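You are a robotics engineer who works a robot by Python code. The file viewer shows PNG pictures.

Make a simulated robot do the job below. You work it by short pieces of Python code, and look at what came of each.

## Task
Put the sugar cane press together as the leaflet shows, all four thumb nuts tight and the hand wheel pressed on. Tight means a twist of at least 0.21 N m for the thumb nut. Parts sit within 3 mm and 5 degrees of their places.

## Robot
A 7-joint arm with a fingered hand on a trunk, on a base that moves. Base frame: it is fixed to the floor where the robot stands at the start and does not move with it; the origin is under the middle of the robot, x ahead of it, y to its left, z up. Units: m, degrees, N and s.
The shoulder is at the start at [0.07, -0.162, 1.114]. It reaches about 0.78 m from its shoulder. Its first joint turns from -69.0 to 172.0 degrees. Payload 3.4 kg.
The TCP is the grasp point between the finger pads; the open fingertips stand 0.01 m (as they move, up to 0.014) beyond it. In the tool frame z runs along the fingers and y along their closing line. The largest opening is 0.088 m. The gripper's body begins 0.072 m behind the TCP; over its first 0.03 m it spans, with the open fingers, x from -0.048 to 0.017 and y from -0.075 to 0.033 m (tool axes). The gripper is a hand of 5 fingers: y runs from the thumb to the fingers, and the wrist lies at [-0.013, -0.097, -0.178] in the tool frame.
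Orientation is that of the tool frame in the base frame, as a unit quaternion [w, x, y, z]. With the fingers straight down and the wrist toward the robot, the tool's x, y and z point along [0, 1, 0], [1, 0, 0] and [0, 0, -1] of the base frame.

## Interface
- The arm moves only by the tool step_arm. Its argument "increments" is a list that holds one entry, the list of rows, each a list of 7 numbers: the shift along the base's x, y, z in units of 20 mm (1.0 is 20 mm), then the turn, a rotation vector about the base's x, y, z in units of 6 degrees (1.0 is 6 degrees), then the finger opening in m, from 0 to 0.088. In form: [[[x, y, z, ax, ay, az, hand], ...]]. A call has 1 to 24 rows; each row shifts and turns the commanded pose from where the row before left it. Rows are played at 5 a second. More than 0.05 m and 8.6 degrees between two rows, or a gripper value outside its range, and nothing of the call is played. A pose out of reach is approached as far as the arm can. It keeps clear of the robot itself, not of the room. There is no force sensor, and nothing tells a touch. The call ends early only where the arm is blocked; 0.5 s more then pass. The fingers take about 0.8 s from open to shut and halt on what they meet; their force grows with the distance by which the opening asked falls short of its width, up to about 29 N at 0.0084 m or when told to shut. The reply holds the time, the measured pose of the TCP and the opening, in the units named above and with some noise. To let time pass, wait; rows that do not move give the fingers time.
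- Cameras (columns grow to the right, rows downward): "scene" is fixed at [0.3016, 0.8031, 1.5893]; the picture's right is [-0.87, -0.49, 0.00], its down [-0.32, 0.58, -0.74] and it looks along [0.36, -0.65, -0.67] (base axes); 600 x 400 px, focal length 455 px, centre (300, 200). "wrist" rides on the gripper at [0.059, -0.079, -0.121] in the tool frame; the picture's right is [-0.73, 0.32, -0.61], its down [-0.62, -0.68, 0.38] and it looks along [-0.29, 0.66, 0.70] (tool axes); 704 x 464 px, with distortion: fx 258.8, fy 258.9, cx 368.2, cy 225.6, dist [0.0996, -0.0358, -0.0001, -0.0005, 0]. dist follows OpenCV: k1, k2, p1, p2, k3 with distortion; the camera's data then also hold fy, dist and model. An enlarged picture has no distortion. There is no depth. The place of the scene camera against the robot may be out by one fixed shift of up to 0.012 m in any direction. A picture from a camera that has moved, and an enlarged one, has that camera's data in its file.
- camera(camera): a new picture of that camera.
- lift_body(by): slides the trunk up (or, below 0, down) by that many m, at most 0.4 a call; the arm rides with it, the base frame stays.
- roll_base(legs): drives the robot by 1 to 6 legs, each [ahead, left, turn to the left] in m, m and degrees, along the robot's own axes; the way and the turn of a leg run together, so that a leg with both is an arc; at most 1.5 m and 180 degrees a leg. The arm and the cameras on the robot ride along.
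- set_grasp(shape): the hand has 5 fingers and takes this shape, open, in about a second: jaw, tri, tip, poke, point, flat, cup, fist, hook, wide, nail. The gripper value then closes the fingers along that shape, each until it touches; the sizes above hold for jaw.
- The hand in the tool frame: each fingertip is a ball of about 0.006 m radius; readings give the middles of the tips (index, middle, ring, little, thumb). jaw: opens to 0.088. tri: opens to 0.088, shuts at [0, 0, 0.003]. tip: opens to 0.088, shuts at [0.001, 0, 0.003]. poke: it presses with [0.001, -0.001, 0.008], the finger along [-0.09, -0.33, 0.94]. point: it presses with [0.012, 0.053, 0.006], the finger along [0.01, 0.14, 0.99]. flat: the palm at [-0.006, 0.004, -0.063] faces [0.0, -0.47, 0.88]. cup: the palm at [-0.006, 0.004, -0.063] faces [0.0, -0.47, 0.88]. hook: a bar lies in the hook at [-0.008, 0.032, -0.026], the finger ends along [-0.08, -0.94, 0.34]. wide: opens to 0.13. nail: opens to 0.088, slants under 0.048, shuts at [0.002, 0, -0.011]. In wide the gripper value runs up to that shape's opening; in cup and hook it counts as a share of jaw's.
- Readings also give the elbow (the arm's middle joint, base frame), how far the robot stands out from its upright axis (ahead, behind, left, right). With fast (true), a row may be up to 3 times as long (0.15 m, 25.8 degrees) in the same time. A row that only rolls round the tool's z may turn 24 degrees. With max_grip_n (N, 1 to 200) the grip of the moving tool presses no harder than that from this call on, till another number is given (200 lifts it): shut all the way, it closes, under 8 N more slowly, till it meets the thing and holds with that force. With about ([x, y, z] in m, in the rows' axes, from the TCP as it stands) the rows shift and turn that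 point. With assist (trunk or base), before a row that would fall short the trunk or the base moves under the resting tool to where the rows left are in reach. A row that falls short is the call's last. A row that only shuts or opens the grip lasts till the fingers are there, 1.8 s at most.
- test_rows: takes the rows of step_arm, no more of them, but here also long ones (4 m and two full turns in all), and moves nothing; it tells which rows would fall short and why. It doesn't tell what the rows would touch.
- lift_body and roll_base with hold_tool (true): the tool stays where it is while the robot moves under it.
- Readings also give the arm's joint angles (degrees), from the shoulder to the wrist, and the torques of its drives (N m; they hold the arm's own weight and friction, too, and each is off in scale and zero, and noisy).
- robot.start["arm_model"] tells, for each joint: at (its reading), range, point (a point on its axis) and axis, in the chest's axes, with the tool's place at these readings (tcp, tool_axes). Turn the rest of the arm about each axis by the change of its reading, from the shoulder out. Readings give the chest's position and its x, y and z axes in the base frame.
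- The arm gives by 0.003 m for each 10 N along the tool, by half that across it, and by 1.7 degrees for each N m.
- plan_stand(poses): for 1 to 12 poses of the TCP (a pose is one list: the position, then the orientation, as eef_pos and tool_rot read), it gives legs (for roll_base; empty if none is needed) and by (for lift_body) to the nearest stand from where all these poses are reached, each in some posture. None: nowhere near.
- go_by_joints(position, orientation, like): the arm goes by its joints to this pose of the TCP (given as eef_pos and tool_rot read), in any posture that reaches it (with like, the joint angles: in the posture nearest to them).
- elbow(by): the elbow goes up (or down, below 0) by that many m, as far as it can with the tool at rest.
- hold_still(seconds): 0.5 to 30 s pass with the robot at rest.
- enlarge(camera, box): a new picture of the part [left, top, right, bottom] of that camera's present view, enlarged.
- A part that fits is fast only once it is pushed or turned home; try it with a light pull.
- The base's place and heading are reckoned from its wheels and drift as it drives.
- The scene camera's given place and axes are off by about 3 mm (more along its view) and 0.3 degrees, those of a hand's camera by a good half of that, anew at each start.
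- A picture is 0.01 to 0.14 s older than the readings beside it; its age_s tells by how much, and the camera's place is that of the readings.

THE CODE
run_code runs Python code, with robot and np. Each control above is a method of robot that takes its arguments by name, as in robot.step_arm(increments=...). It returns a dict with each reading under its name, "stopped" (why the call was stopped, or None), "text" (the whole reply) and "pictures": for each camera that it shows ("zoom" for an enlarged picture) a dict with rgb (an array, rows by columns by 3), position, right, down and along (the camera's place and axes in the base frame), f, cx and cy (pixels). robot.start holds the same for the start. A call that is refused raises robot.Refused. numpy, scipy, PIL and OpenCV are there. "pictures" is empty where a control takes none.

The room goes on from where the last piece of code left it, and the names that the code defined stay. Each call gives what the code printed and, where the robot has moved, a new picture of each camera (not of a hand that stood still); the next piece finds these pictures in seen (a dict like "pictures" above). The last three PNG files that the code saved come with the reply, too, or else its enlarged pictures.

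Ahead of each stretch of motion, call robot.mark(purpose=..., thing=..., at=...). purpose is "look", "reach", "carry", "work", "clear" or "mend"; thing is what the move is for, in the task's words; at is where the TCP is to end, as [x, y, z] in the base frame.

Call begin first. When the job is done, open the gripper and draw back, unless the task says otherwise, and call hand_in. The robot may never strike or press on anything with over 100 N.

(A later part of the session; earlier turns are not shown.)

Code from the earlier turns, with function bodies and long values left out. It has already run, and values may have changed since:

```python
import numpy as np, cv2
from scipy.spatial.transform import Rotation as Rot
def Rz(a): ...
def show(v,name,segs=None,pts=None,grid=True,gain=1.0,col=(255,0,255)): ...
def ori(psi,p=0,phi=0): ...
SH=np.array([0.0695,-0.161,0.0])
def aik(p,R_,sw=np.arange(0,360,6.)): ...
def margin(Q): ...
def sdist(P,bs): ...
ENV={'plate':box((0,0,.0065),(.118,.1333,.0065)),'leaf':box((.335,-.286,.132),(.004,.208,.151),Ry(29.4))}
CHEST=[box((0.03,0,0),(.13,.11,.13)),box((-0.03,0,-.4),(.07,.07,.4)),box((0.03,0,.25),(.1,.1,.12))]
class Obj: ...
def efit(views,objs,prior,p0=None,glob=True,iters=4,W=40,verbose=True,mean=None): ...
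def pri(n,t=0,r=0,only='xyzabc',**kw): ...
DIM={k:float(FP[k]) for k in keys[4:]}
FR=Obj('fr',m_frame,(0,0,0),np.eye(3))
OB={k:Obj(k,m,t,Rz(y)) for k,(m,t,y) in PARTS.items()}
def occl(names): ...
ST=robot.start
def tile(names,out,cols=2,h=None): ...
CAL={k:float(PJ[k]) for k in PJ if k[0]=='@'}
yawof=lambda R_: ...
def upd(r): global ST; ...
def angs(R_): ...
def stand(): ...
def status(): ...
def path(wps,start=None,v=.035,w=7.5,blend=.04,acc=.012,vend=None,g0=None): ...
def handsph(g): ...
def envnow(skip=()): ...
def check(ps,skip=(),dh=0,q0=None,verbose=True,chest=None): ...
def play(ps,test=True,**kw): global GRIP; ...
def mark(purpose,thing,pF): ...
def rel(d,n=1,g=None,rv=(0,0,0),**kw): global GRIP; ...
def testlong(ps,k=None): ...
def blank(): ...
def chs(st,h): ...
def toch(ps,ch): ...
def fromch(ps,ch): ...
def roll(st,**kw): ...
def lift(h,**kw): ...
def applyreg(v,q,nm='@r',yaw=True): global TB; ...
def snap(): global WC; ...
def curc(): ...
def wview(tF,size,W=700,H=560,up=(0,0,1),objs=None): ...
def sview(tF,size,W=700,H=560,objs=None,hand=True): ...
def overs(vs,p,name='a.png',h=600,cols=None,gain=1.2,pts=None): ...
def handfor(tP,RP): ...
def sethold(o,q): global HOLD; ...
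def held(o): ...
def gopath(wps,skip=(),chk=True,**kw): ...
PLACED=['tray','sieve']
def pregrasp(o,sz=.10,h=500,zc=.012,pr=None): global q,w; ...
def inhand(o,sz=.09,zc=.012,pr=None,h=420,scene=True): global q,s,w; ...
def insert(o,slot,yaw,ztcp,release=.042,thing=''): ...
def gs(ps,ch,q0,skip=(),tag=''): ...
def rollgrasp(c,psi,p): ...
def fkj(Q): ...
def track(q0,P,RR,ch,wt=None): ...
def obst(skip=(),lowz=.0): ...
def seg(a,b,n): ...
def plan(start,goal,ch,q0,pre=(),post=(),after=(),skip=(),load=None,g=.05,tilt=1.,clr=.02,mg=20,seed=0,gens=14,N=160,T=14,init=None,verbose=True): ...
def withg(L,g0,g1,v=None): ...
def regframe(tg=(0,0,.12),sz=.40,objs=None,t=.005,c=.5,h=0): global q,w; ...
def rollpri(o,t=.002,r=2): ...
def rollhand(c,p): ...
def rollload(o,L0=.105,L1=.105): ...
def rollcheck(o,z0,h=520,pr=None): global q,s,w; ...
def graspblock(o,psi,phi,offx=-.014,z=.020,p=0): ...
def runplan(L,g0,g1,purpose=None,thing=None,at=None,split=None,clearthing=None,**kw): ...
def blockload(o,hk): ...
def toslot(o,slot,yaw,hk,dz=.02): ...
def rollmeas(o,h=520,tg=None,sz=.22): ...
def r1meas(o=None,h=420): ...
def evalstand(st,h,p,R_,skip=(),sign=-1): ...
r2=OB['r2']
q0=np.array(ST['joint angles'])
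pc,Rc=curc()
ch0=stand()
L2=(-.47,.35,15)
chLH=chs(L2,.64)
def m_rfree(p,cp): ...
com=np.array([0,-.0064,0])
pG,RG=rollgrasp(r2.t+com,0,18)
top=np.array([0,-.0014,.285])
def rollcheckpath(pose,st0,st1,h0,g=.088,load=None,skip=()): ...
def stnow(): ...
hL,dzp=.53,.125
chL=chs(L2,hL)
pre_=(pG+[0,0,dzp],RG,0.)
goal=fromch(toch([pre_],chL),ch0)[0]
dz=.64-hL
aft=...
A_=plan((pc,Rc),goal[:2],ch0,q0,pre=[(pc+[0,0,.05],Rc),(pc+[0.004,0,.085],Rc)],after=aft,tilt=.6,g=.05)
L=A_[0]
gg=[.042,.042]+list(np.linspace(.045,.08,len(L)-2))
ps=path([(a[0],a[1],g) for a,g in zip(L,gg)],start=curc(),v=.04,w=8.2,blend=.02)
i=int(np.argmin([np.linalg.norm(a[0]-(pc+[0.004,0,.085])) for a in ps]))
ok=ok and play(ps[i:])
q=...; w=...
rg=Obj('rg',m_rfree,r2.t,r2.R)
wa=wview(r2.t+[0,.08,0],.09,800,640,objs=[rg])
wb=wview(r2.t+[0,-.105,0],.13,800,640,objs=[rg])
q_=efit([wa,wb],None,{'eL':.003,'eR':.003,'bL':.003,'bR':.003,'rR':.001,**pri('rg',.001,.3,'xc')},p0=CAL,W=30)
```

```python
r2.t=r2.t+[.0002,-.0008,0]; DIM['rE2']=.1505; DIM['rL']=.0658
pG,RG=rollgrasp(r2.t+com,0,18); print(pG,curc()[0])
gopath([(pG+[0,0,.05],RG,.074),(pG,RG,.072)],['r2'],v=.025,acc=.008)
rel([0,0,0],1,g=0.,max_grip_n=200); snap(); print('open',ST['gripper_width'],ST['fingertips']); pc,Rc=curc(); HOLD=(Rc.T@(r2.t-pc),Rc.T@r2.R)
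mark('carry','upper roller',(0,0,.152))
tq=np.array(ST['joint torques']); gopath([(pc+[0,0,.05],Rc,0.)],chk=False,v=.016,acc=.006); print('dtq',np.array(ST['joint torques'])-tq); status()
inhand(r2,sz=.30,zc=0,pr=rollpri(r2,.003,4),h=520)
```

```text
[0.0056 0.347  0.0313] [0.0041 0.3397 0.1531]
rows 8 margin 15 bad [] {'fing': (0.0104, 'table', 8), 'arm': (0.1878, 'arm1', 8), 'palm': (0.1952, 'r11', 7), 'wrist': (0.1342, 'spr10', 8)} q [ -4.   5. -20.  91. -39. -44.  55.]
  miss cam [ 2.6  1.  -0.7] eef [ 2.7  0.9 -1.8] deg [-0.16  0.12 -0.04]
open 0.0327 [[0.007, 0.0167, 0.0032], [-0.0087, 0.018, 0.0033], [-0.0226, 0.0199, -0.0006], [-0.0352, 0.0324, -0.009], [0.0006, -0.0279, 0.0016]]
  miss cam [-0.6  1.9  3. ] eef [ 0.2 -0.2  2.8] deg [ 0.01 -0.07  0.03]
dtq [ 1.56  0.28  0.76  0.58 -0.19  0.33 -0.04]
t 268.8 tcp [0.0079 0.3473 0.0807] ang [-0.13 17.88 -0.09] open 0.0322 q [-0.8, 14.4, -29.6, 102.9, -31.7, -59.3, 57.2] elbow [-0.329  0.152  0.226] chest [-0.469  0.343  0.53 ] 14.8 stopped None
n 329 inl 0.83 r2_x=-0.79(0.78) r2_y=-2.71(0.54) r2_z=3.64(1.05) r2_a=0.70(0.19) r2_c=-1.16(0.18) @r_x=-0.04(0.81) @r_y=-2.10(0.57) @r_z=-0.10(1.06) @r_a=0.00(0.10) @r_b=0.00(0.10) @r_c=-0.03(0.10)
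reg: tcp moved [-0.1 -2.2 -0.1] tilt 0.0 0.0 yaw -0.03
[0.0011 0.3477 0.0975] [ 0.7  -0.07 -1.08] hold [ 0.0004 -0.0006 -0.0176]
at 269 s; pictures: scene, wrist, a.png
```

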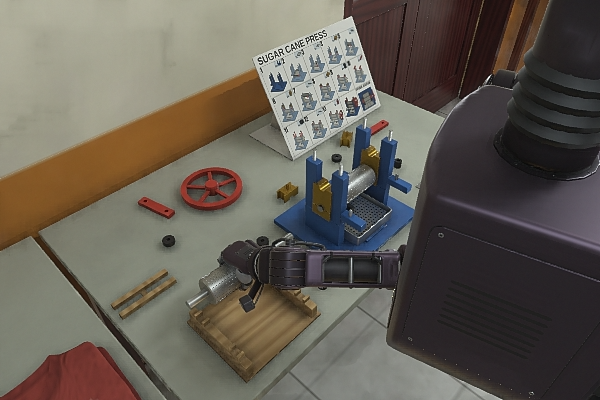

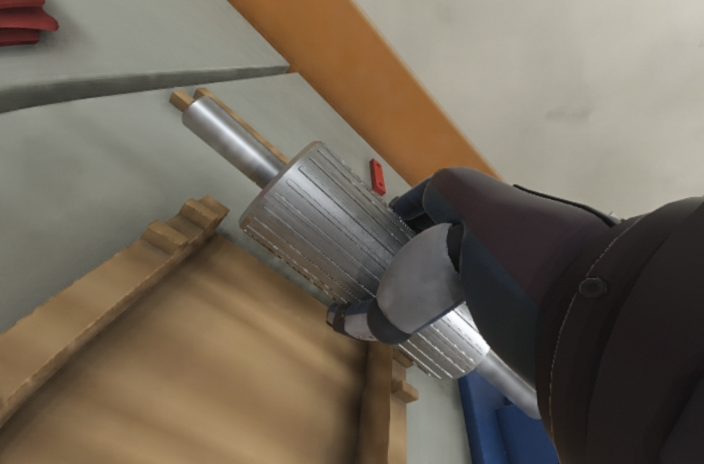

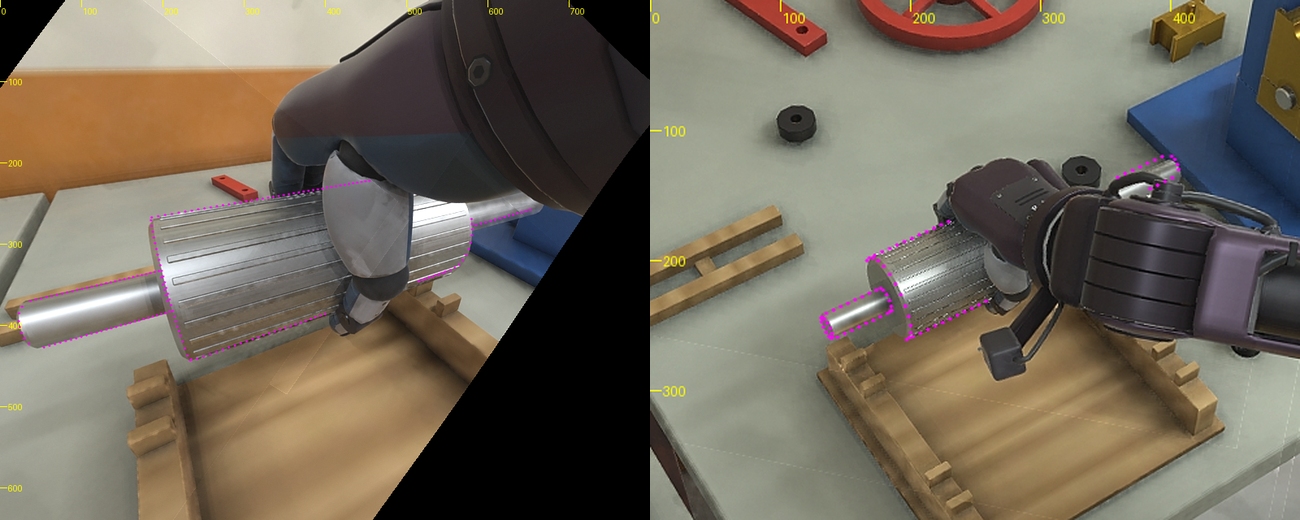

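```python
lift(.64); snap(); held(r2); status(); zU=.1043+DIM['hm']-.0005; print(zU)
ptop,Rt=rollhand((0,0,.287),18); p1,_=rollhand((0,.262,.283),18); p2,_=rollhand((0,0,.228),18); print(ptop,angs(Rt))
ps=path([(p1,Rt,0.),(ptop,Rt,0.),(p2,Rt,0.,.016)],start=curc(),v=.03,acc=.007,blend=.03); check(ps,['r2']); gs(ps,stand(),np.array(ST['joint angles']))
LD=rollload(r2,.106,.151); E_=obst(['r2']); print(np.round([(sdist(LD[:,:3]@R_.T+p_,E_)-LD[:,3]).min() for p_,R_,g in ps],3)); blank()
```

```text
t 270.7 tcp [0.0074 0.3462 0.1907] ang [-0.13 17.88 -0.09] open 0.0321 q [-0.7, 14.4, -29.7, 102.8, -31.7, -59.3, 57.4] elbow [-0.327  0.149  0.336] chest [-0.468  0.341  0.639] 14.8 stopped None
0.16112999895685445
[ 0.0061 -0.0005  0.2705] [ 1.23 18.21 -0.75]
rows 21 margin 17 bad [] {'fing': (0.0308, 'stud11', 13), 'palm': (0.1993, 'stud-11', 2), 'arm': (0.3032, 'post-1-1', 6)} q [-33.  51.   9.  97.  12. -18.  45.]
           margin  15@6/21 j6 step  6 q4min  97  [-33.  53.   7.  97.   6. -18.  53.]
[0.098 0.092 0.082 0.07  0.061 0.054 0.049 0.047 0.048 0.048 0.043 0.031 0.031 0.03  0.032 0.031 0.033 0.031 0.026 0.021 0.016 0.013]
at 271 s; pictures: scene, wrist, z.png
```

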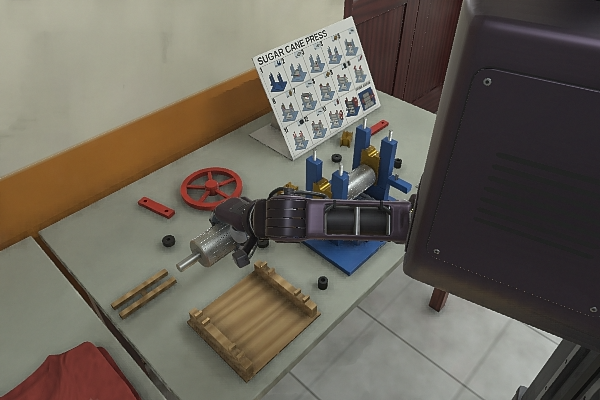

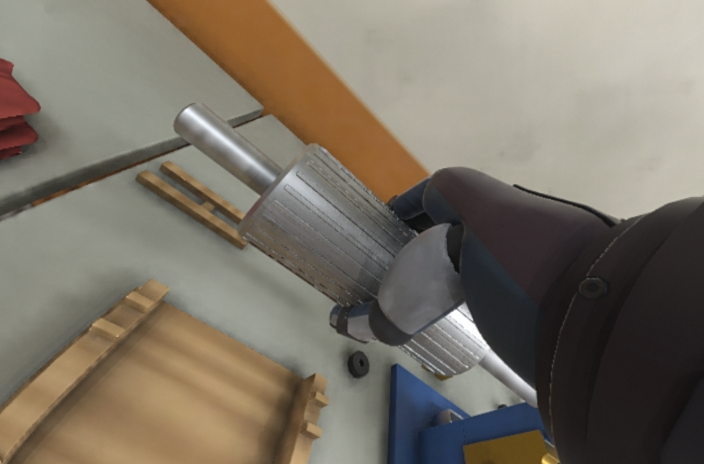

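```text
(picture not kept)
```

```python
H0=HOLD; inhand(r2,sz=.30,zc=0,pr=rollpri(r2,.003,4),h=420); print(ST['fingertips']); print(H0[0],HOLD[0],np.degrees(Rot.from_matrix(HOLD[1]@H0[1].T).as_rotvec()))
```

```text
n 312 inl 0.82 r2_x=-0.90(0.88) r2_y=1.47(0.57) r2_z=-1.74(1.03) r2_a=-0.37(0.19) r2_c=2.10(0.19) @r_x=-0.31(0.88) @r_y=1.61(0.60) @r_z=-0.73(1.02) @r_a=0.00(0.10) @r_b=0.01(0.10) @r_c=0.01(0.10)
reg: tcp moved [-0.3  1.6 -0.7] tilt 0.0 0.01 yaw 0.01
[0.001  0.3473 0.2057] [ 0.18 -0.04  1.02] hold [ 0.0002 -0.0015 -0.0169]
[[0.0036, 0.0187, 0.0029], [-0.0102, 0.0175, 0.0034], [-0.0226, 0.0199, -0.0006], [-0.0361, 0.0337, -0.0102], [-0.0016, -0.0271, 0.0004]]
[ 0.0004 -0.0006 -0.0176] [ 0.0002 -0.0015 -0.0169] [-0.0059  0.2834 -2.114 ]
at 271 s; pictures: a.png
```

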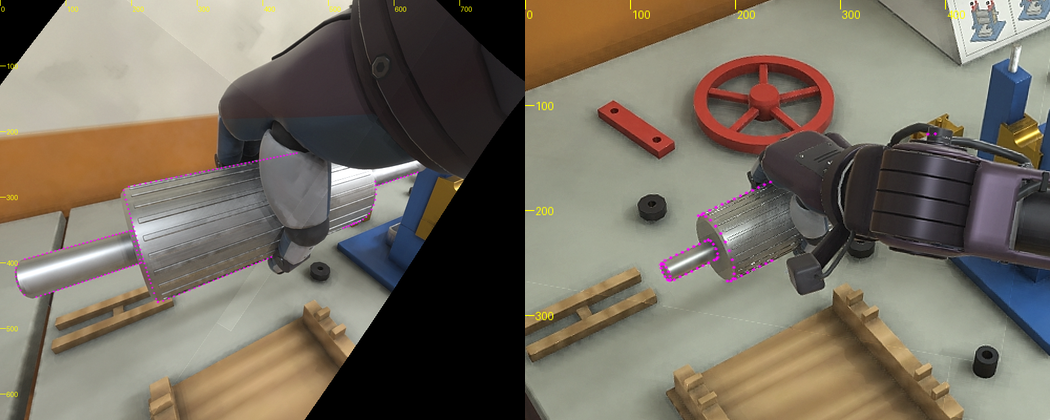

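```python
ptop,Rt=rollhand((0,0,.287),18); p1,_=rollhand((0,.262,.283),18); p2,_=rollhand((0,0,.243),18); print(ptop,angs(Rt))
gopath([(p1,Rt,0.),(ptop,Rt,0.),(p2,Rt,0.,.016)],['r2'],v=.03,acc=.007,blend=.03); held(r2); status(); rollcheck(r2,zU,pr=rollpri(r2,.003,3))
```

```text
[ 0.0067 -0.0005  0.2715] [-0.99 18.22 -0.34]
rows 20 margin 15 bad [] {'fing': (0.0312, 'stud11', 12), 'palm': (0.2012, 'stud-11', 2), 'arm': (0.3043, 'post-1-1', 5)} q [-35.  53.  11. 101.   8. -22.  53.]
  miss cam [-2.3 -0.6 -0.6] eef [-0.7  0.9 -1.1] deg [ 0.38 -0.15  0.09]
t 275.8 tcp [0.006  0.0004 0.2264] ang [-0.88 18.33 -0.17] open 0.0312 q [-35.6, 53.5, 10.0, 101.1, 5.7, -21.8, 56.1] elbow [-0.377 -0.06   0.477] chest [-0.469  0.339  0.637] 14.8 stopped None
n 2161 inl 0.81 @r_x=1.43(0.18) @r_y=1.58(0.19) @r_z=-0.55(0.18) @r_a=0.00(0.05) @r_b=-0.07(0.07) @r_c=0.05(0.05) r2_x=1.85(0.14) r2_y=2.16(0.10) r2_z=-0.59(0.18) r2_a=-1.58(0.11) r2_c=-0.81(0.10)
roller [-0.5  1.5 80.7] ends dx,dz at L [ 0.5 78.9] R [-1.6 82.5]
at 276 s; pictures: scene, wrist, a.png
```

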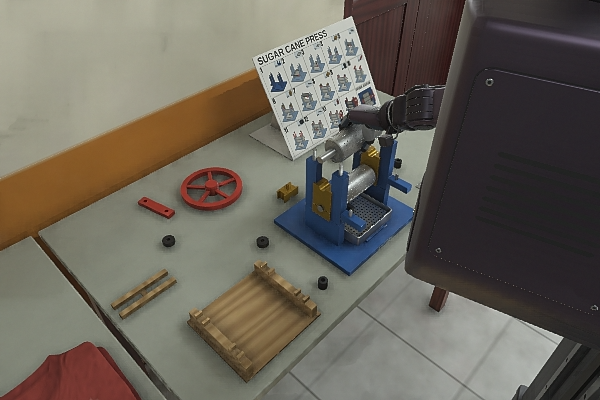

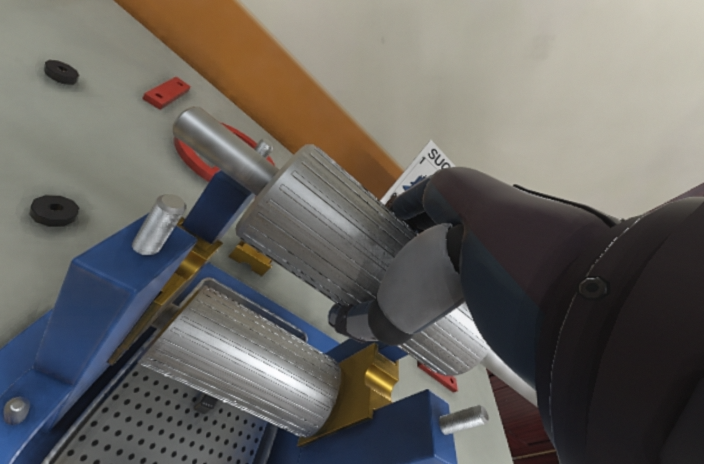

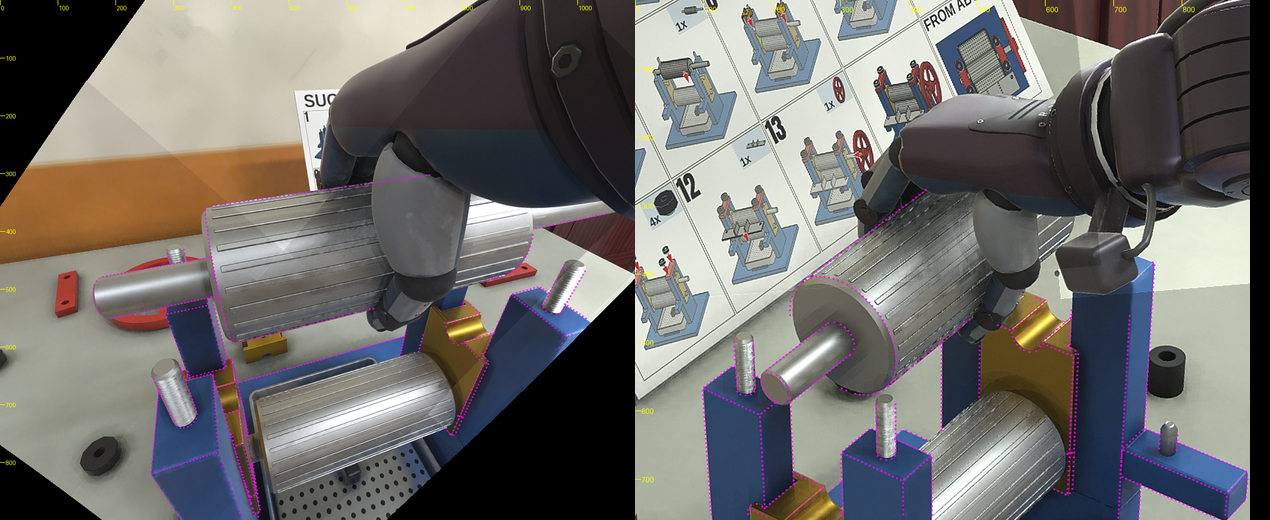

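```python
applyreg(w,q); sethold(r2,q)
pa,Rt=rollhand((0,0,.215),15); pb,Rb=rollhand((0,0,zU+.011),13); print(pb,angs(Rb))
gopath([(pa,Rt,0.),(pb,Rb,0.)],chk=False,v=.014,acc=.005); held(r2); status(); rollcheck(r2,zU,pr=rollpri(r2,.002,2))
```

```text
reg: tcp moved [ 1.6  1.7 -0.4] tilt 0.0 -0.07 yaw 0.05
[ 0.0051 -0.0004  0.1562] [-0.64 13.2   1.27]
  miss cam [ 0.5  0.7 -1.7] eef [ 1.3  0.5 -1.4] deg [-0.04  0.45  0.13]
t 277.7 tcp [0.0063 0.0001 0.1548] ang [-0.56 12.95  1.16] open 0.031 q [-23.8, 52.8, -4.5, 85.9, 9.1, -15.1, 53.2] elbow [-0.346 -0.041  0.452] chest [-0.467  0.341  0.637] 14.9 stopped None
n 2528 inl 0.79 @r_x=-0.67(0.15) @r_y=-0.54(0.15) @r_z=1.47(0.13) @r_a=0.03(0.04) @r_b=-0.01(0.07) @r_c=-0.02(0.06) r2_x=-0.69(0.14) r2_y=-0.57(0.11) r2_z=1.27(0.18) r2_a=-0.04(0.15) r2_c=-0.00(0.12)
roller [-0.1  0.1 10.6] ends dx,dz at L [-0.3 10.5] R [ 0.1 10.7]
at 278 s; pictures: scene, wrist, a.png
```

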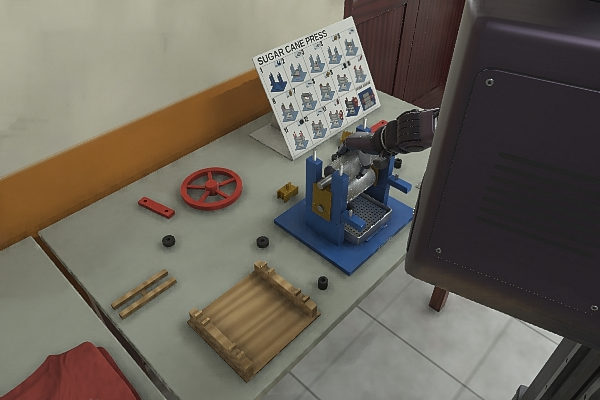

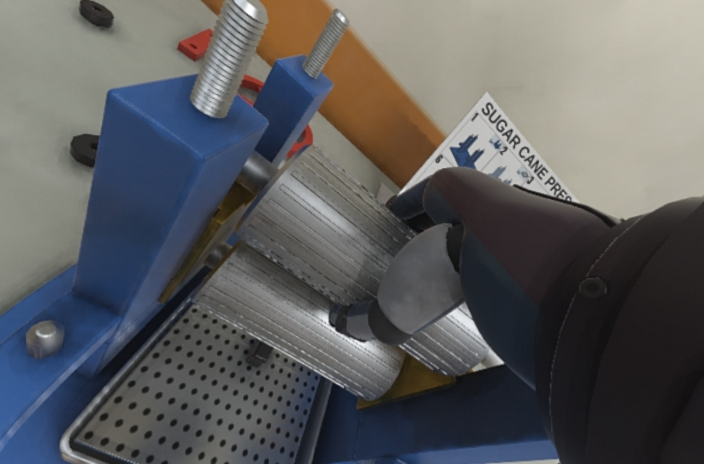

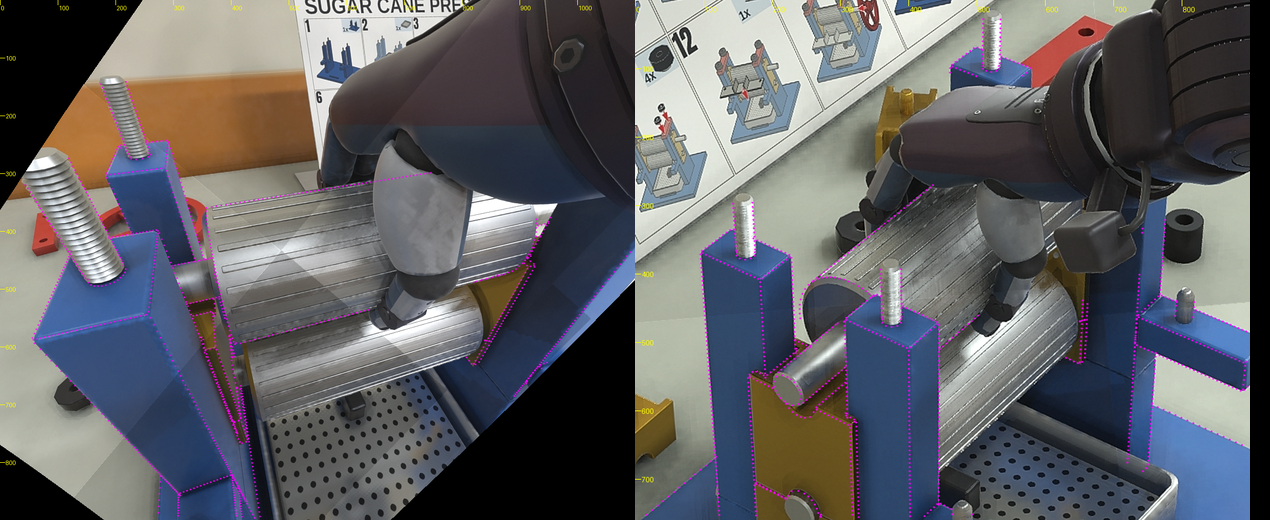

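```python
applyreg(w,q); sethold(r2,q); tq=np.array(ST['joint torques'])
rel([0,0,-.009],2); rel([0,0,-.004],2); snap(); held(r2); print('dtq',np.array(ST['joint torques'])-tq); rollcheck(r2,zU,pr=rollpri(r2,.002,2),h=300)
mark('clear','upper roller',(0.005,0,.27))
rel([0,0,0],2,g=0.,max_grip_n=6); rel([0,0,0],1,g=.072); snap(); status()
r2.t=np.array([0,0,zU]); r2.R=np.eye(3); PLACED.append('r2'); rollmeas(r2,h=520)
```

```text
reg: tcp moved [-0.7 -0.5  1.5] tilt 0.03 -0.01 yaw -0.02
dtq [-0.21 -1.3  -1.53 -0.66 -0.01 -0.38 -0.1 ]
n 2616 inl 0.78 @r_x=0.48(0.13) @r_y=-1.53(0.14) @r_z=-0.32(0.11) @r_a=0.06(0.04) @r_b=0.06(0.06) @r_c=-0.00(0.05) r2_x=0.31(0.14) r2_y=-1.66(0.11) r2_z=0.00(0.19) r2_a=0.95(0.15) r2_c=0.42(0.12)
roller [ 0.6 -0.6  0.2] ends dx,dz at L [-0.2  1.5] R [ 1.4 -1.2]
t 282.1 tcp [0.0061 0.0003 0.1448] ang [-0.55 13.15  0.86] open 0.0712 q [-21.3, 51.0, -6.1, 82.0, 8.4, -12.9, 52.1] elbow [-0.343 -0.037  0.448] chest [-0.471  0.342  0.639] 14.8 stopped None
n 2509 inl 0.77 @r_x=-0.05(0.13) @r_y=-0.18(0.14) @r_z=-0.76(0.10) @r_a=0.05(0.04) @r_b=0.06(0.06) @r_c=-0.04(0.05) r2_x=0.44(0.12) r2_y=-0.73(0.09) r2_z=0.32(0.17) r2_a=0.11(0.12) r2_c=0.27(0.09)
r2 [  0.4  -0.7 161.4]
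at 282 s; pictures: scene, wrist, a.png, b.png
```

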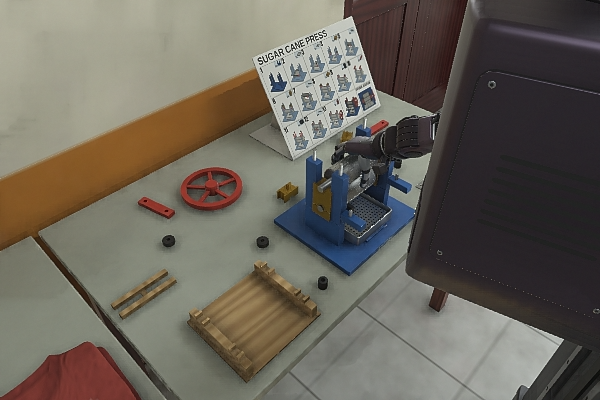

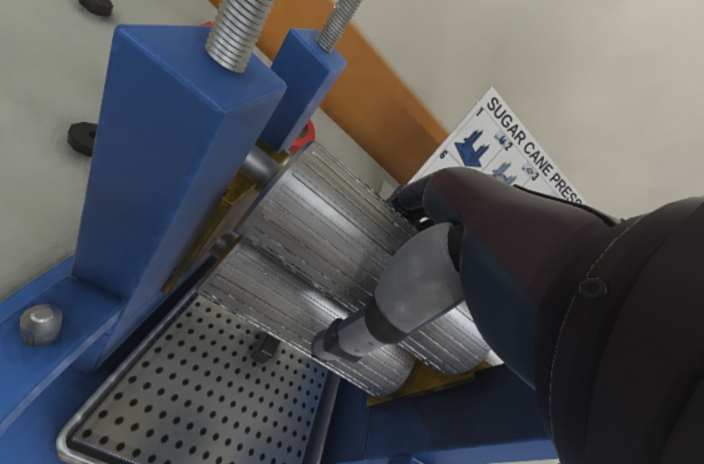

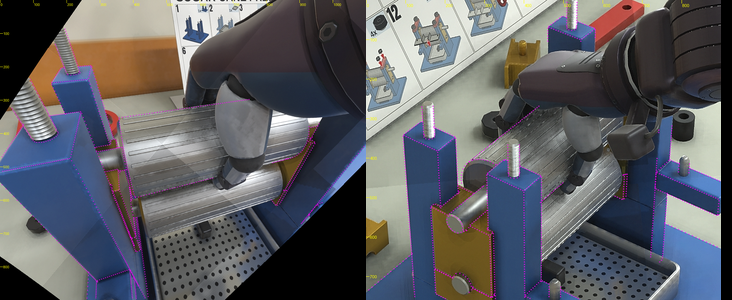

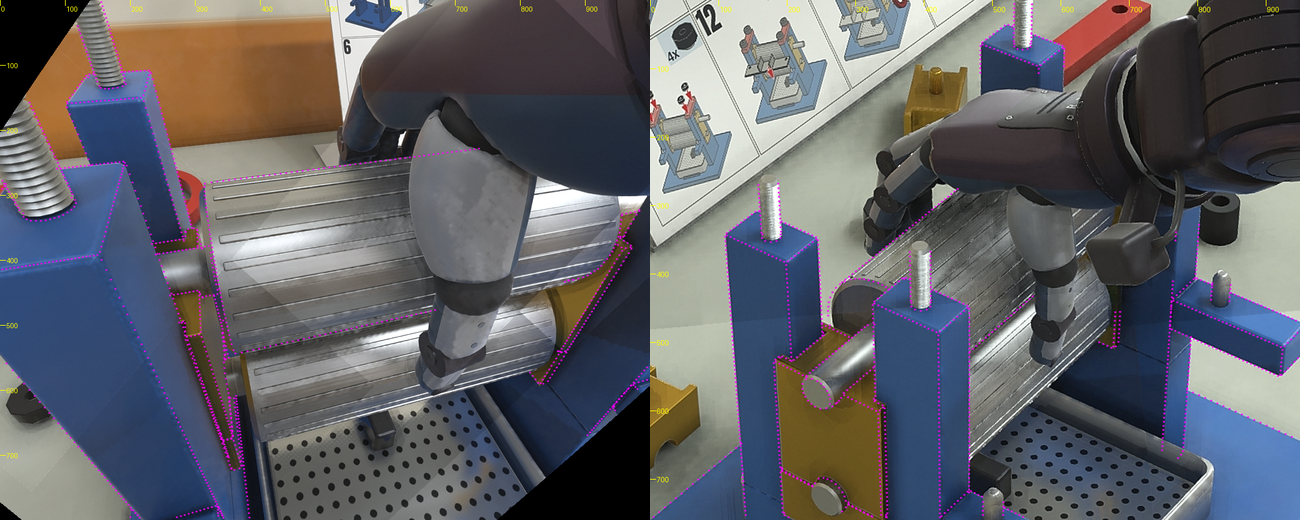

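```python
r2.t=np.array([0,-.0007,zU+.0003]); tb=OB['topB']; ta=OB['topA']
e=envnow(['topB'])
for p in(0,-5,-8,-12):
    for phi in(-5,0,5,10):
        pG,RG=graspblock(tb,2.1,phi,offx=0,z=.021,p=p); H=handsph(.046); X=H[:,:3]@RG.T+pG
        r=[]
        for i in(0,1,2,3):
            dd={k:float(sdist(X[i:i+1],[b])[0]-H[i,3]) for k,b in e.items()}; k=min(dd,key=dd.get); r.append('%s %.3f'%(k,dd[k]))
        print(p,phi,r)
a=sview(tb.t+[0,0,.02],.2,700,520); show(a,'a.png')
```

```text
0 -5 ['post11 -0.004', 'post11 0.016', 'post11 0.032', 'post11 0.010']
0 0 ['r20 0.001', 'post11 0.026', 'post11 0.039', 'post11 0.008']
0 5 ['r20 0.001', 'r20 0.028', 'r20 0.047', 'post11 0.008']
0 10 ['r20 0.001', 'r20 0.028', 'r20 0.047', 'post11 0.008']
-5 -5 ['post11 0.004', 'post11 0.026', 'post11 0.042', 'post11 0.020']
-5 0 ['post11 0.017', 'post11 0.035', 'post11 0.048', 'post11 0.019']
-5 5 ['r20 0.018', 'r20 0.041', 'post11 0.055', 'post11 0.020']
-5 10 ['r20 0.018', 'r20 0.041', 'r20 0.058', 'post11 0.021']
-8 -5 ['post11 0.011', 'post11 0.033', 'post11 0.048', 'post11 0.027']
-8 0 ['post11 0.022', 'post11 0.041', 'post11 0.053', 'post11 0.026']
-8 5 ['r20 0.029', 'r20 0.049', 'post11 0.060', 'post11 0.027']
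-8 10 ['r20 0.028', 'r20 0.049', 'r20 0.064', 'post11 0.028']
-12 -5 ['post11 0.022', 'post11 0.042', 'post11 0.056', 'post11 0.036']
-12 0 ['post11 0.032', 'post11 0.049', 'post11 0.061', 'post11 0.036']
-12 5 ['r20 0.043', 'post11 0.057', 'post11 0.067', 'post11 0.037']
-12 10 ['r20 0.042', 'r20 0.060', 'r20 0.074', 'post11 0.039']
at 282 s; pictures: a.png
```

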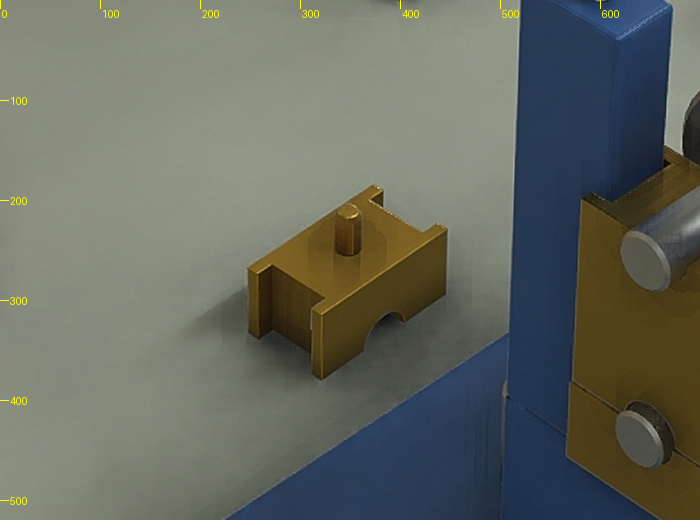

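```python
def ev2(st,h,p,R_,skip=(),sign=-1,E_=None):
    ch=chs(st,h); s_=aik(ch[1].T@(p-ch[0]),ch[1].T@R_,np.arange(0,360,4.))
    if s_ is None: return None
    Q,el,w_=s_; m=np.minimum(margin(Q),Q[:,3]-12); ok=(m>8)&((Q[:,5]*sign>0) if sign else True)&(Q[:,0]<120)&(Q[:,2]<60)&(Q[:,2]>-125)&(Q[:,1]<115)
    if not ok.any(): return None
    Q,el,m=Q[ok],el[ok],m[ok]; t=np.linspace(0,1,8)[:,None,None]
    fa=(el[None]*(1-t)+w_*t); ua=(SH*(1-t)+el[None]*t); E_=E_ or obst(skip)
    c=np.minimum(np.minimum(sdist(fa[:7]@ch[1].T+ch[0],E_).min(0)-.042,sdist(ua@ch[1].T+ch[0],E_).min(0)-.055),sdist(fa,CHEST).min(0)-.045)
    sc=np.minimum(m,25)/25*.03+np.minimum(c,.04); j=sc.argmax(); return sc[j],m[j],c[j],Q[j],int(((m>15)&(c>.02)).sum())
T={'topB':graspblock(tb,2.1,3,offx=0,z=.0205,p=-6),'topA':graspblock(ta,29.4,-3,offx=0,z=.0205),
   'slotL':(np.array([0,.0847,.2]),ori(90,-6,3)),'slotLhi':(np.array([0,.0847,.27]),ori(90,-6,3)),'slotR':(np.array([0,-.0847,.2]),ori(90,0,-3)),'slotRhi':(np.array([0,-.0847,.27]),ori(90,0,-3)),
   'spr1':(OB['spr1'].t+[0,0,.016],ori(20)),'spr2':(OB['spr2'].t+[0,0,.016],ori(40)),'capR':(OB['capR'].t+[0,0,.009],ori(-.7))}
E_=obst(); res=[]
for x in(-.44,-.41,-.38,-.35):
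  for y in(0,.05,.1,.15,.2):
    for hd in(5,15,25):
        best={}
        for k,(p_,R_) in T.items():
            r=[(ev2((x,y,hd),h,p_,R_,E_=E_),h) for h in(.5,.55,.6,.64)]; r=[(a[0],h) for a,h in r if a]
            best[k]=max(r) if r else (0,0)
        res.append((sum(v[0] for v in best.values())+2*min(v[0] for v in best.values()),(x,y,hd),{k:(round(float(v[0])*1000),v[1]) for k,v in best.items()}))
for r in sorted(res,key=lambda r:-r[0])[:10]: print(round(r[0],3),r[1],r[2])
blank()
```

```text
0.732 (-0.38, 0.05, 25) {'topB': (59, 0.6), 'topA': (70, 0.5), 'slotL': (70, 0.64), 'slotLhi': (68, 0.64), 'slotR': (70, 0.64), 'slotRhi': (69, 0.64), 'spr1': (70, 0.64), 'spr2': (70, 0.6), 'capR': (68, 0.5)}
0.728 (-0.35, 0.05, 25) {'topB': (62, 0.6), 'topA': (70, 0.55), 'slotL': (70, 0.64), 'slotLhi': (61, 0.64), 'slotR': (70, 0.64), 'slotRhi': (62, 0.64), 'spr1': (70, 0.64), 'spr2': (70, 0.64), 'capR': (70, 0.5)}
0.727 (-0.38, 0, 25) {'topB': (58, 0.6), 'topA': (70, 0.55), 'slotL': (70, 0.64), 'slotLhi': (70, 0.64), 'slotR': (70, 0.64), 'slotRhi': (65, 0.64), 'spr1': (70, 0.64), 'spr2': (70, 0.64), 'capR': (70, 0.5)}
0.726 (-0.35, 0.05, 15) {'topB': (58, 0.6), 'topA': (70, 0.55), 'slotL': (70, 0.64), 'slotLhi': (68, 0.64), 'slotR': (70, 0.64), 'slotRhi': (65, 0.64), 'spr1': (70, 0.64), 'spr2': (70, 0.64), 'capR': (70, 0.5)}
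0.72 (-0.38, 0.05, 15) {'topB': (55, 0.6), 'topA': (70, 0.5), 'slotL': (70, 0.64), 'slotLhi': (70, 0.64), 'slotR': (70, 0.64), 'slotRhi': (70, 0.64), 'spr1': (70, 0.64), 'spr2': (70, 0.6), 'capR': (65, 0.5)}
0.72 (-0.41, 0, 25) {'topB': (53, 0.6), 'topA': (70, 0.5), 'slotL': (70, 0.64), 'slotLhi': (70, 0.64), 'slotR': (70, 0.64), 'slotRhi': (70, 0.64), 'spr1': (70, 0.64), 'spr2': (70, 0.64), 'capR': (70, 0.5)}
0.718 (-0.35, 0.05, 5) {'topB': (54, 0.6), 'topA': (70, 0.5), 'slotL': (70, 0.64), 'slotLhi': (70, 0.64), 'slotR': (70, 0.64), 'slotRhi': (70, 0.64), 'spr1': (67, 0.64), 'spr2': (70, 0.64), 'capR': (70, 0.5)}
0.717 (-0.35, 0, 25) {'topB': (59, 0.64), 'topA': (70, 0.55), 'slotL': (70, 0.64), 'slotLhi': (66, 0.64), 'slotR': (70, 0.64), 'slotRhi': (58, 0.64), 'spr1': (68, 0.64), 'spr2': (70, 0.64), 'capR': (70, 0.55)}
0.713 (-0.38, 0, 15) {'topB': (53, 0.6), 'topA': (70, 0.5), 'slotL': (70, 0.64), 'slotLhi': (70, 0.64), 'slotR': (70, 0.64), 'slotRhi': (69, 0.64), 'spr1': (66, 0.6), 'spr2': (70, 0.64), 'capR': (70, 0.5)}
0.706 (-0.35, 0, 15) {'topB': (54, 0.6), 'topA': (70, 0.55), 'slotL': (70, 0.64), 'slotLhi': (70, 0.64), 'slotR': (70, 0.64), 'slotRhi': (62, 0.64), 'spr1': (63, 0.6), 'spr2': (70, 0.64), 'capR': (70, 0.55)}
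at 282 s; pictures: z.png
```

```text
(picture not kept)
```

```python
S=(-.365,.05,20); hA=.54; chS=chs(S,hA); chH=chs(S,.63)
q0=np.array(ST['joint angles']); pc,Rc=curc(); ch0=stand()
pG,RG=graspblock(ta,29.4,-3,offx=0,z=.0205); pre_=(pG+[0,0,.155],RG,0.); goal=fromch(toch([pre_],chS),ch0)[0]; print(goal[0],angs(goal[1]))
RS=ori(90,0,-3); pS=np.array([0,-.0847,.25])
aft=[([pre_[:2],(pG,RG),(pG+[0,0,.03],RG)],chS),([(pG+[0,0,.12],RG),(np.array([.12,-.19,.27]),ori(60)),(pS+[0,0,.022],RS),(pS,RS),(np.r_[pS[:2],.198],RS)],chH)]
A_=plan((pc,Rc),goal[:2],ch0,q0,pre=[(pc+[-.003,0,.06],Rc)],after=aft,tilt=.6,g=.072); rollcheckpath(goal,stnow(),S,ch0[0][2])
ps=path(withg(A_[0],.072,.072),start=curc(),v=.04,w=8.2); gs(ps,stand(),q0); check(ps); testlong(ps); blank()
```

```text
[ 0.0764 -0.0149  0.2732] [24.23  0.04 -2.87]
plan cost 0.23 len 0.11 (direct 0.10) margin 21 (step 23/26 j4) hand 0.020 arm 0.113 tilt 2 yaw -3 q [ 12.  78. -35.  79.  94. -29. -23.] end [-14.  70. -27. 112.  87. -35. -61.]
drive clearance [0.051 0.034 0.033 0.045 0.067 0.092 0.118 0.135 0.144 0.132 0.121]
           margin  34@3/11 j1 step 17 q4min  79  [  5.  75. -25.  79.  90. -33. -23.]
rows 11 margin 34 bad [] {'fing': (-0.0021, 'r20', 0), 'palm': (0.0262, 'post1-1', 0), 'wrist': (0.0493, 'post-11', 0)} q [ 10.  77. -32.  79.  93. -30. -23.]
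every row is in reach
at 282 s; pictures: scene, wrist, z.png
```

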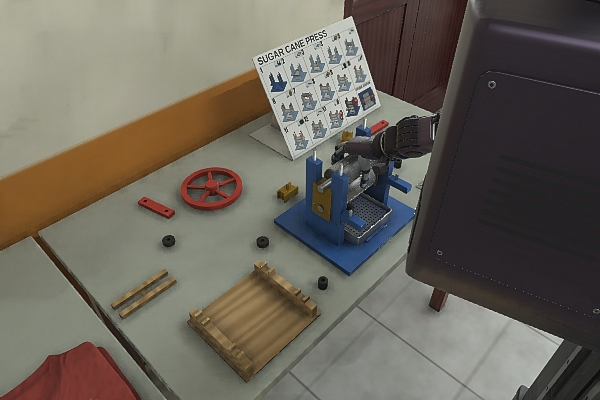

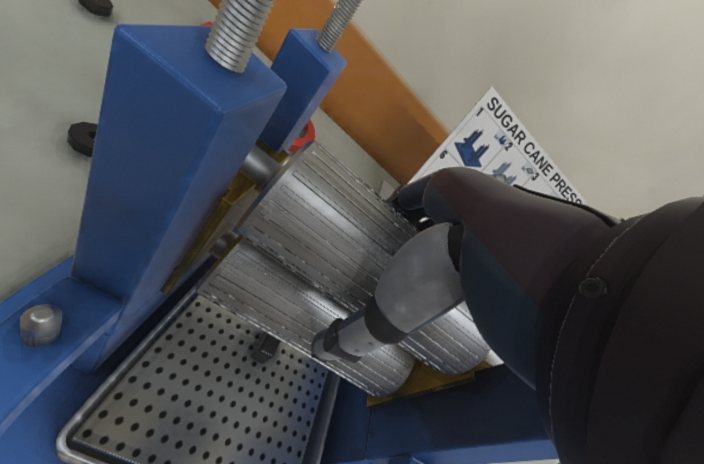

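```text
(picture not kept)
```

```python
A_=plan((pc,Rc),goal[:2],ch0,q0,pre=[(pc+[-.007,0,.015],Rc),(pc+[-.007,0,.06],Rc)],after=aft,tilt=.6,g=.072)
ps=path(withg(A_[0],.074,.08),start=curc(),v=.04,w=8.2,blend=.012); i=int(np.argmin([np.linalg.norm(a[0]-(pc+[-.007,0,.06])) for a in ps]))
ok=play(ps[:i+1],max_grip_n=200); mark('reach','right top bearing block',pG); ok=ok and play(ps[i:]); snap(); status()
if ok:
    upd(robot.set_grasp(shape='tri')); GRIP=.088
    roll(S); lift(hA); snap(); status()
    w=wview(ta.t+[0,.04,0],.32,900,800,objs=[ta,OB['nut2'],OB['capR'],OB['topB'],FR]+occl(PLACED)); q=efit([w],None,pri('@r',.008,.15,c=.7,z=.002),p0=CAL,W=45); overs([w],q,'b.png',h=450); applyreg(w,q)
    pregrasp(ta,.10,h=450)
```

```text
plan cost 0.24 len 0.11 (direct 0.10) margin 21 (step 23/26 j4) hand 0.019 arm 0.114 tilt 3 yaw -3 q [ 12.  78. -36.  79.  94. -29. -23.] end [-13.  71. -28. 112.  88. -35. -61.]
t 286.0 tcp [ 0.076  -0.0132  0.2725] ang [24.43  0.31 -2.88] open 0.0783 q [13.8, 78.5, -38.5, 79.6, 94.1, -27.7, -22.4] elbow [-0.247 -0.074  0.569] chest [-0.47   0.342  0.639] 14.8 stopped None
t 291.7 tcp [ 0.2092 -0.2588  0.1746] ang [29.32  0.34 -2.91] open 0.0828 q [13.6, 78.5, -38.3, 79.6, 94.2, -27.8, -22.6] elbow [-0.108 -0.345  0.466] chest [-0.366  0.048  0.54 ] 19.8 stopped None
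n 467 inl 0.93 @r_x=-0.12(0.71) @r_y=-3.76(0.74) @r_z=-0.42(0.35) @r_a=-0.01(0.13) @r_b=0.03(0.14) @r_c=-0.06(0.07)
reg: tcp moved [-0.2 -3.9 -0.5] tilt -0.01 0.03 yaw -0.06
n 506 inl 0.94 @r_x=-0.23(0.51) @r_y=0.06(0.52) @r_z=-0.12(0.39) @r_a=-0.02(0.10) @r_b=-0.01(0.10) @r_c=-0.00(0.12) topA_c=0.05(0.15)
reg: tcp moved [-0.2  0.  -0.1] tilt -0.02 -0.01 yaw -0.0
at 292 s; pictures: scene, wrist, b.png, a.png
```

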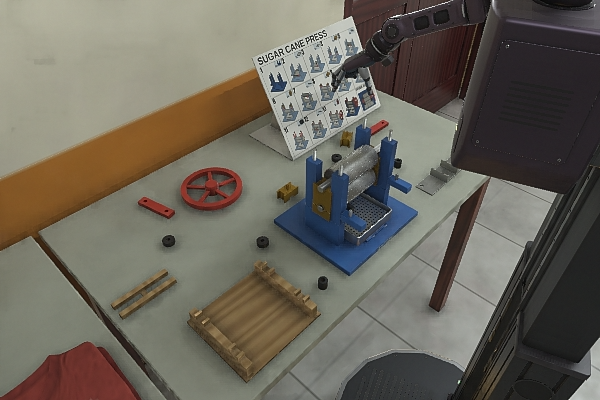

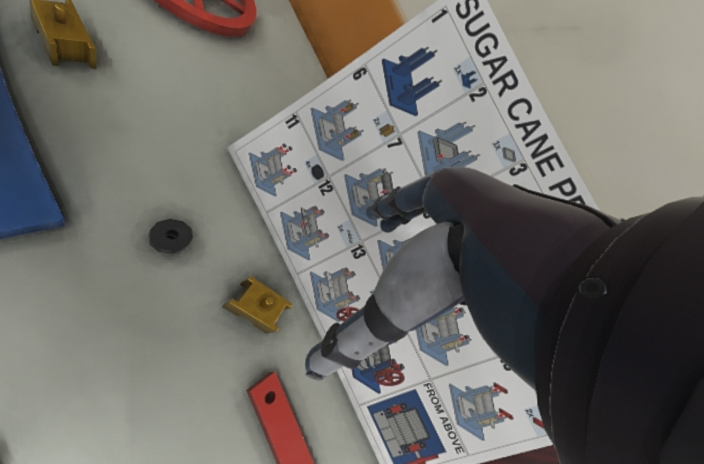

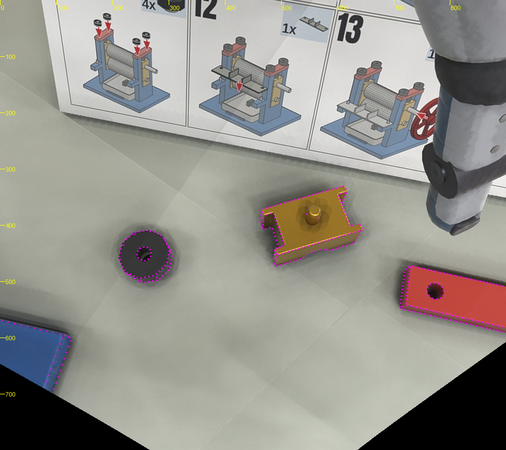

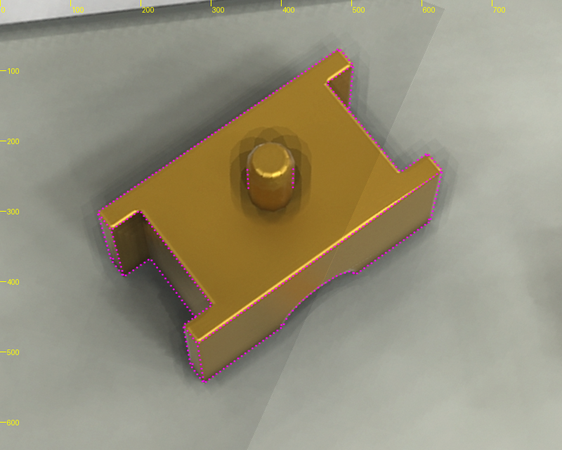

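```python
c,hh,RL=ENV['leaf']
def lp(u,v): return c+RL@np.array([-hh[0],u,v])
ns=[]
for i,(u,v) in enumerate([(.155,-.095),(.078,-.095),(0,-.095),(-.155,-.095)]):
    a=wview(lp(u,v),.095,700,700); show(a,'t%d.png'%i); ns.append('t%d.png'%i)
tile(ns,'a.png',cols=2,h=640)
a=wview(OB['nut2'].t+[0,0,.01],.045,700,700); a['rgb']=np.clip(a['rgb']*2.5,0,255).astype(np.uint8); show(a,'b.png')
```

```text
at 292 s; pictures: a.png, b.png
```

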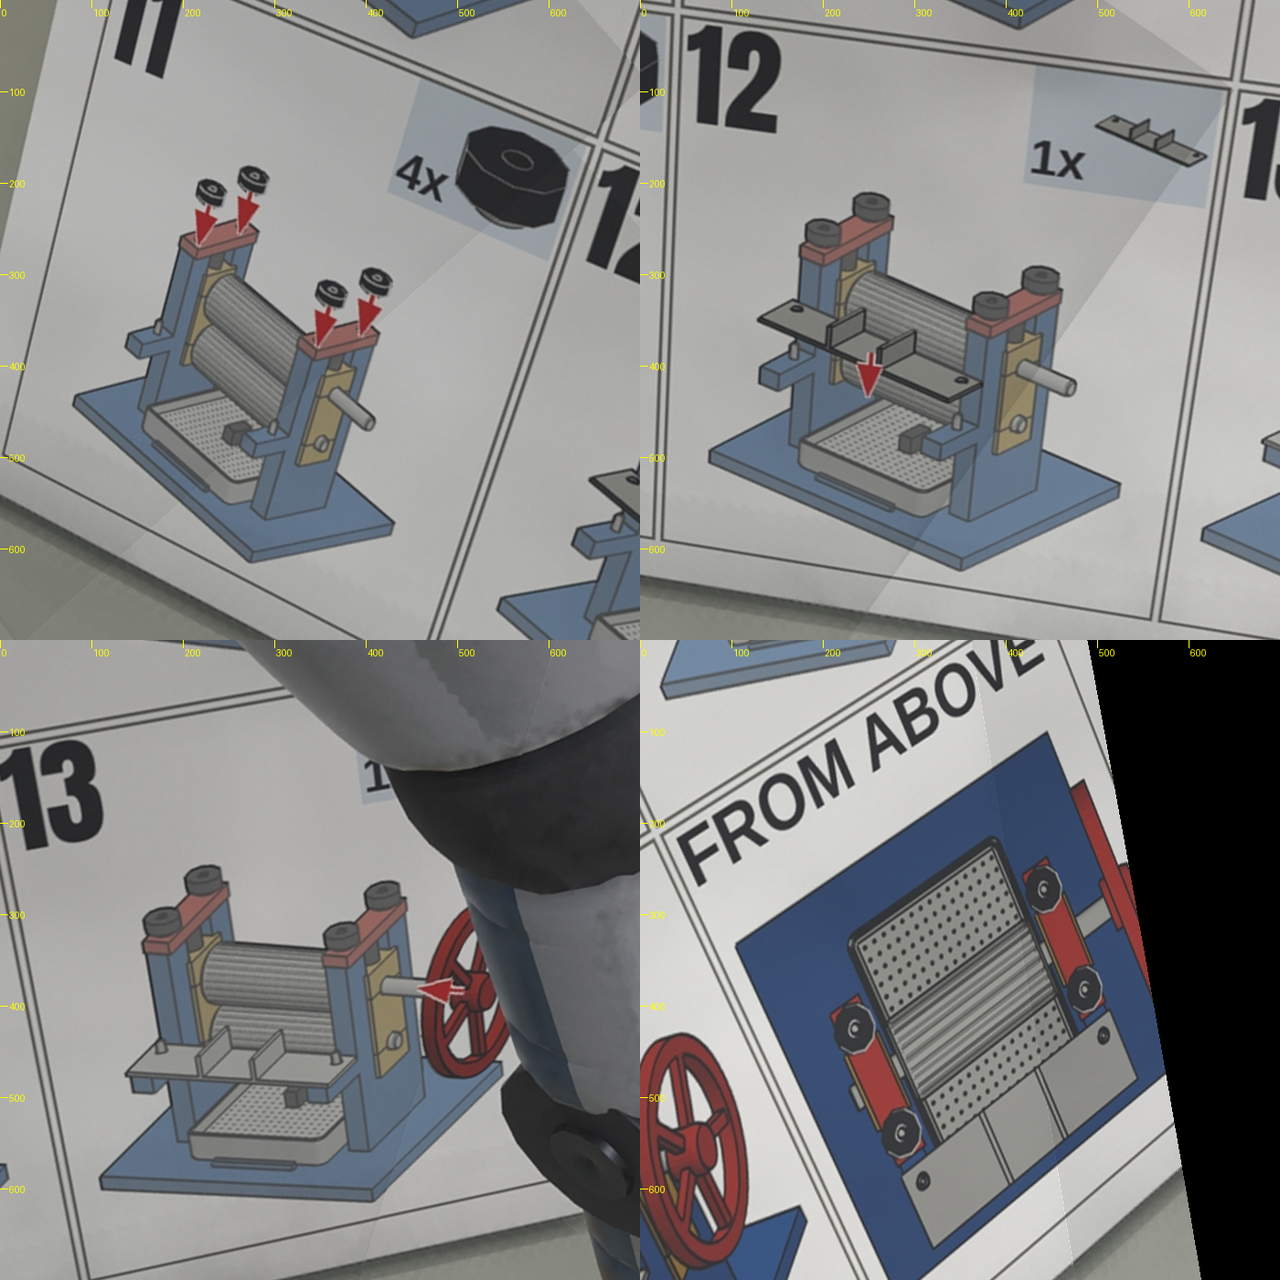

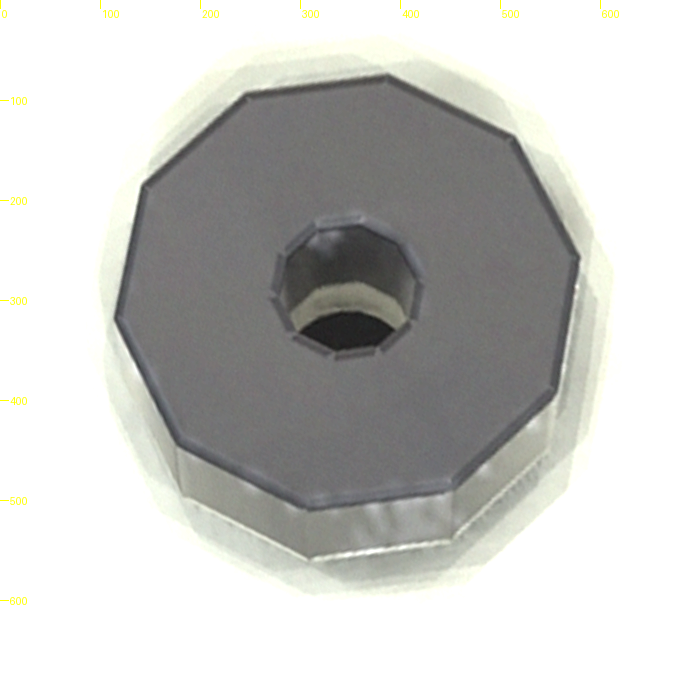

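```python
pG,RG=graspblock(ta,yawof(ta.R)+90,-3,offx=0,z=.0205)
gopath([(pG+[0,0,.045],RG,.05),(pG+[0,0,.018],RG,.046,.016),(pG,RG,.044,.012)],['topA'],v=.03,acc=.008)
rel([0,0,0],1,g=0.,max_grip_n=22); snap(); print('open',ST['gripper_width'],ST['fingertips']); pc,Rc=curc(); HOLD=(Rc.T@(ta.t-pc),Rc.T@ta.R)
mark('carry','right top bearing block',(0,-DIM['py'],.198))
gopath([(pc+[0,0,.035],Rc,0.)],chk=False,v=.02,acc=.008); inhand(ta,sz=.085,zc=.012,scene=True)
for yw in(0,180): print(yw,angs(handfor((0,0,0),Rz(yw))[1]))
```

```text
rows 10 margin 39 bad [] {'fing': (0.012, 'table', 10), 'wrist': (0.1098, 'r21', 8), 'arm': (0.1579, 'stud-1-1', 10)} q [ 20.  50. -36.  41. 108. -29. -64.]
  miss cam [ 0.  -1.2 -0.6] eef [ 0.5 -1.1 -0.9] deg [ 0.14  0.3  -0.21]
open 0.0254 [[0.0076, 0.0161, 0.0025], [-0.008, 0.0174, 0.003], [-0.0211, -0.0061, -0.0483], [-0.0311, -0.0071, -0.0529], [-0.0003, -0.0198, 0.0022]]
  miss cam [-0.4  1.1 -0.3] eef [ 0.9  0.4 -0.8] deg [-0.02  0.01 -0.02]
n 680 inl 0.85 topA_x=0.02(0.60) topA_y=-1.00(0.80) topA_z=-0.35(0.64) topA_a=-1.72(0.17) topA_b=-1.06(0.18) topA_c=-1.20(0.13) @r_x=0.51(0.63) @r_y=0.53(0.81) @r_z=0.93(0.69) @r_a=0.01(0.10) @r_b=-0.01(0.10) @r_c=-0.02(0.09)
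reg: tcp moved [0.5 0.5 0.9] tilt 0.01 -0.01 yaw -0.02
[ 0.2117 -0.2568  0.0343] [  0.08  -2.03 -61.74] hold [ 0.0011 -0.      0.0209]
0 [91.01 -0.29 -0.72]
180 [-88.99  -0.29  -0.72]
at 297 s; pictures: scene, wrist, a.png
```

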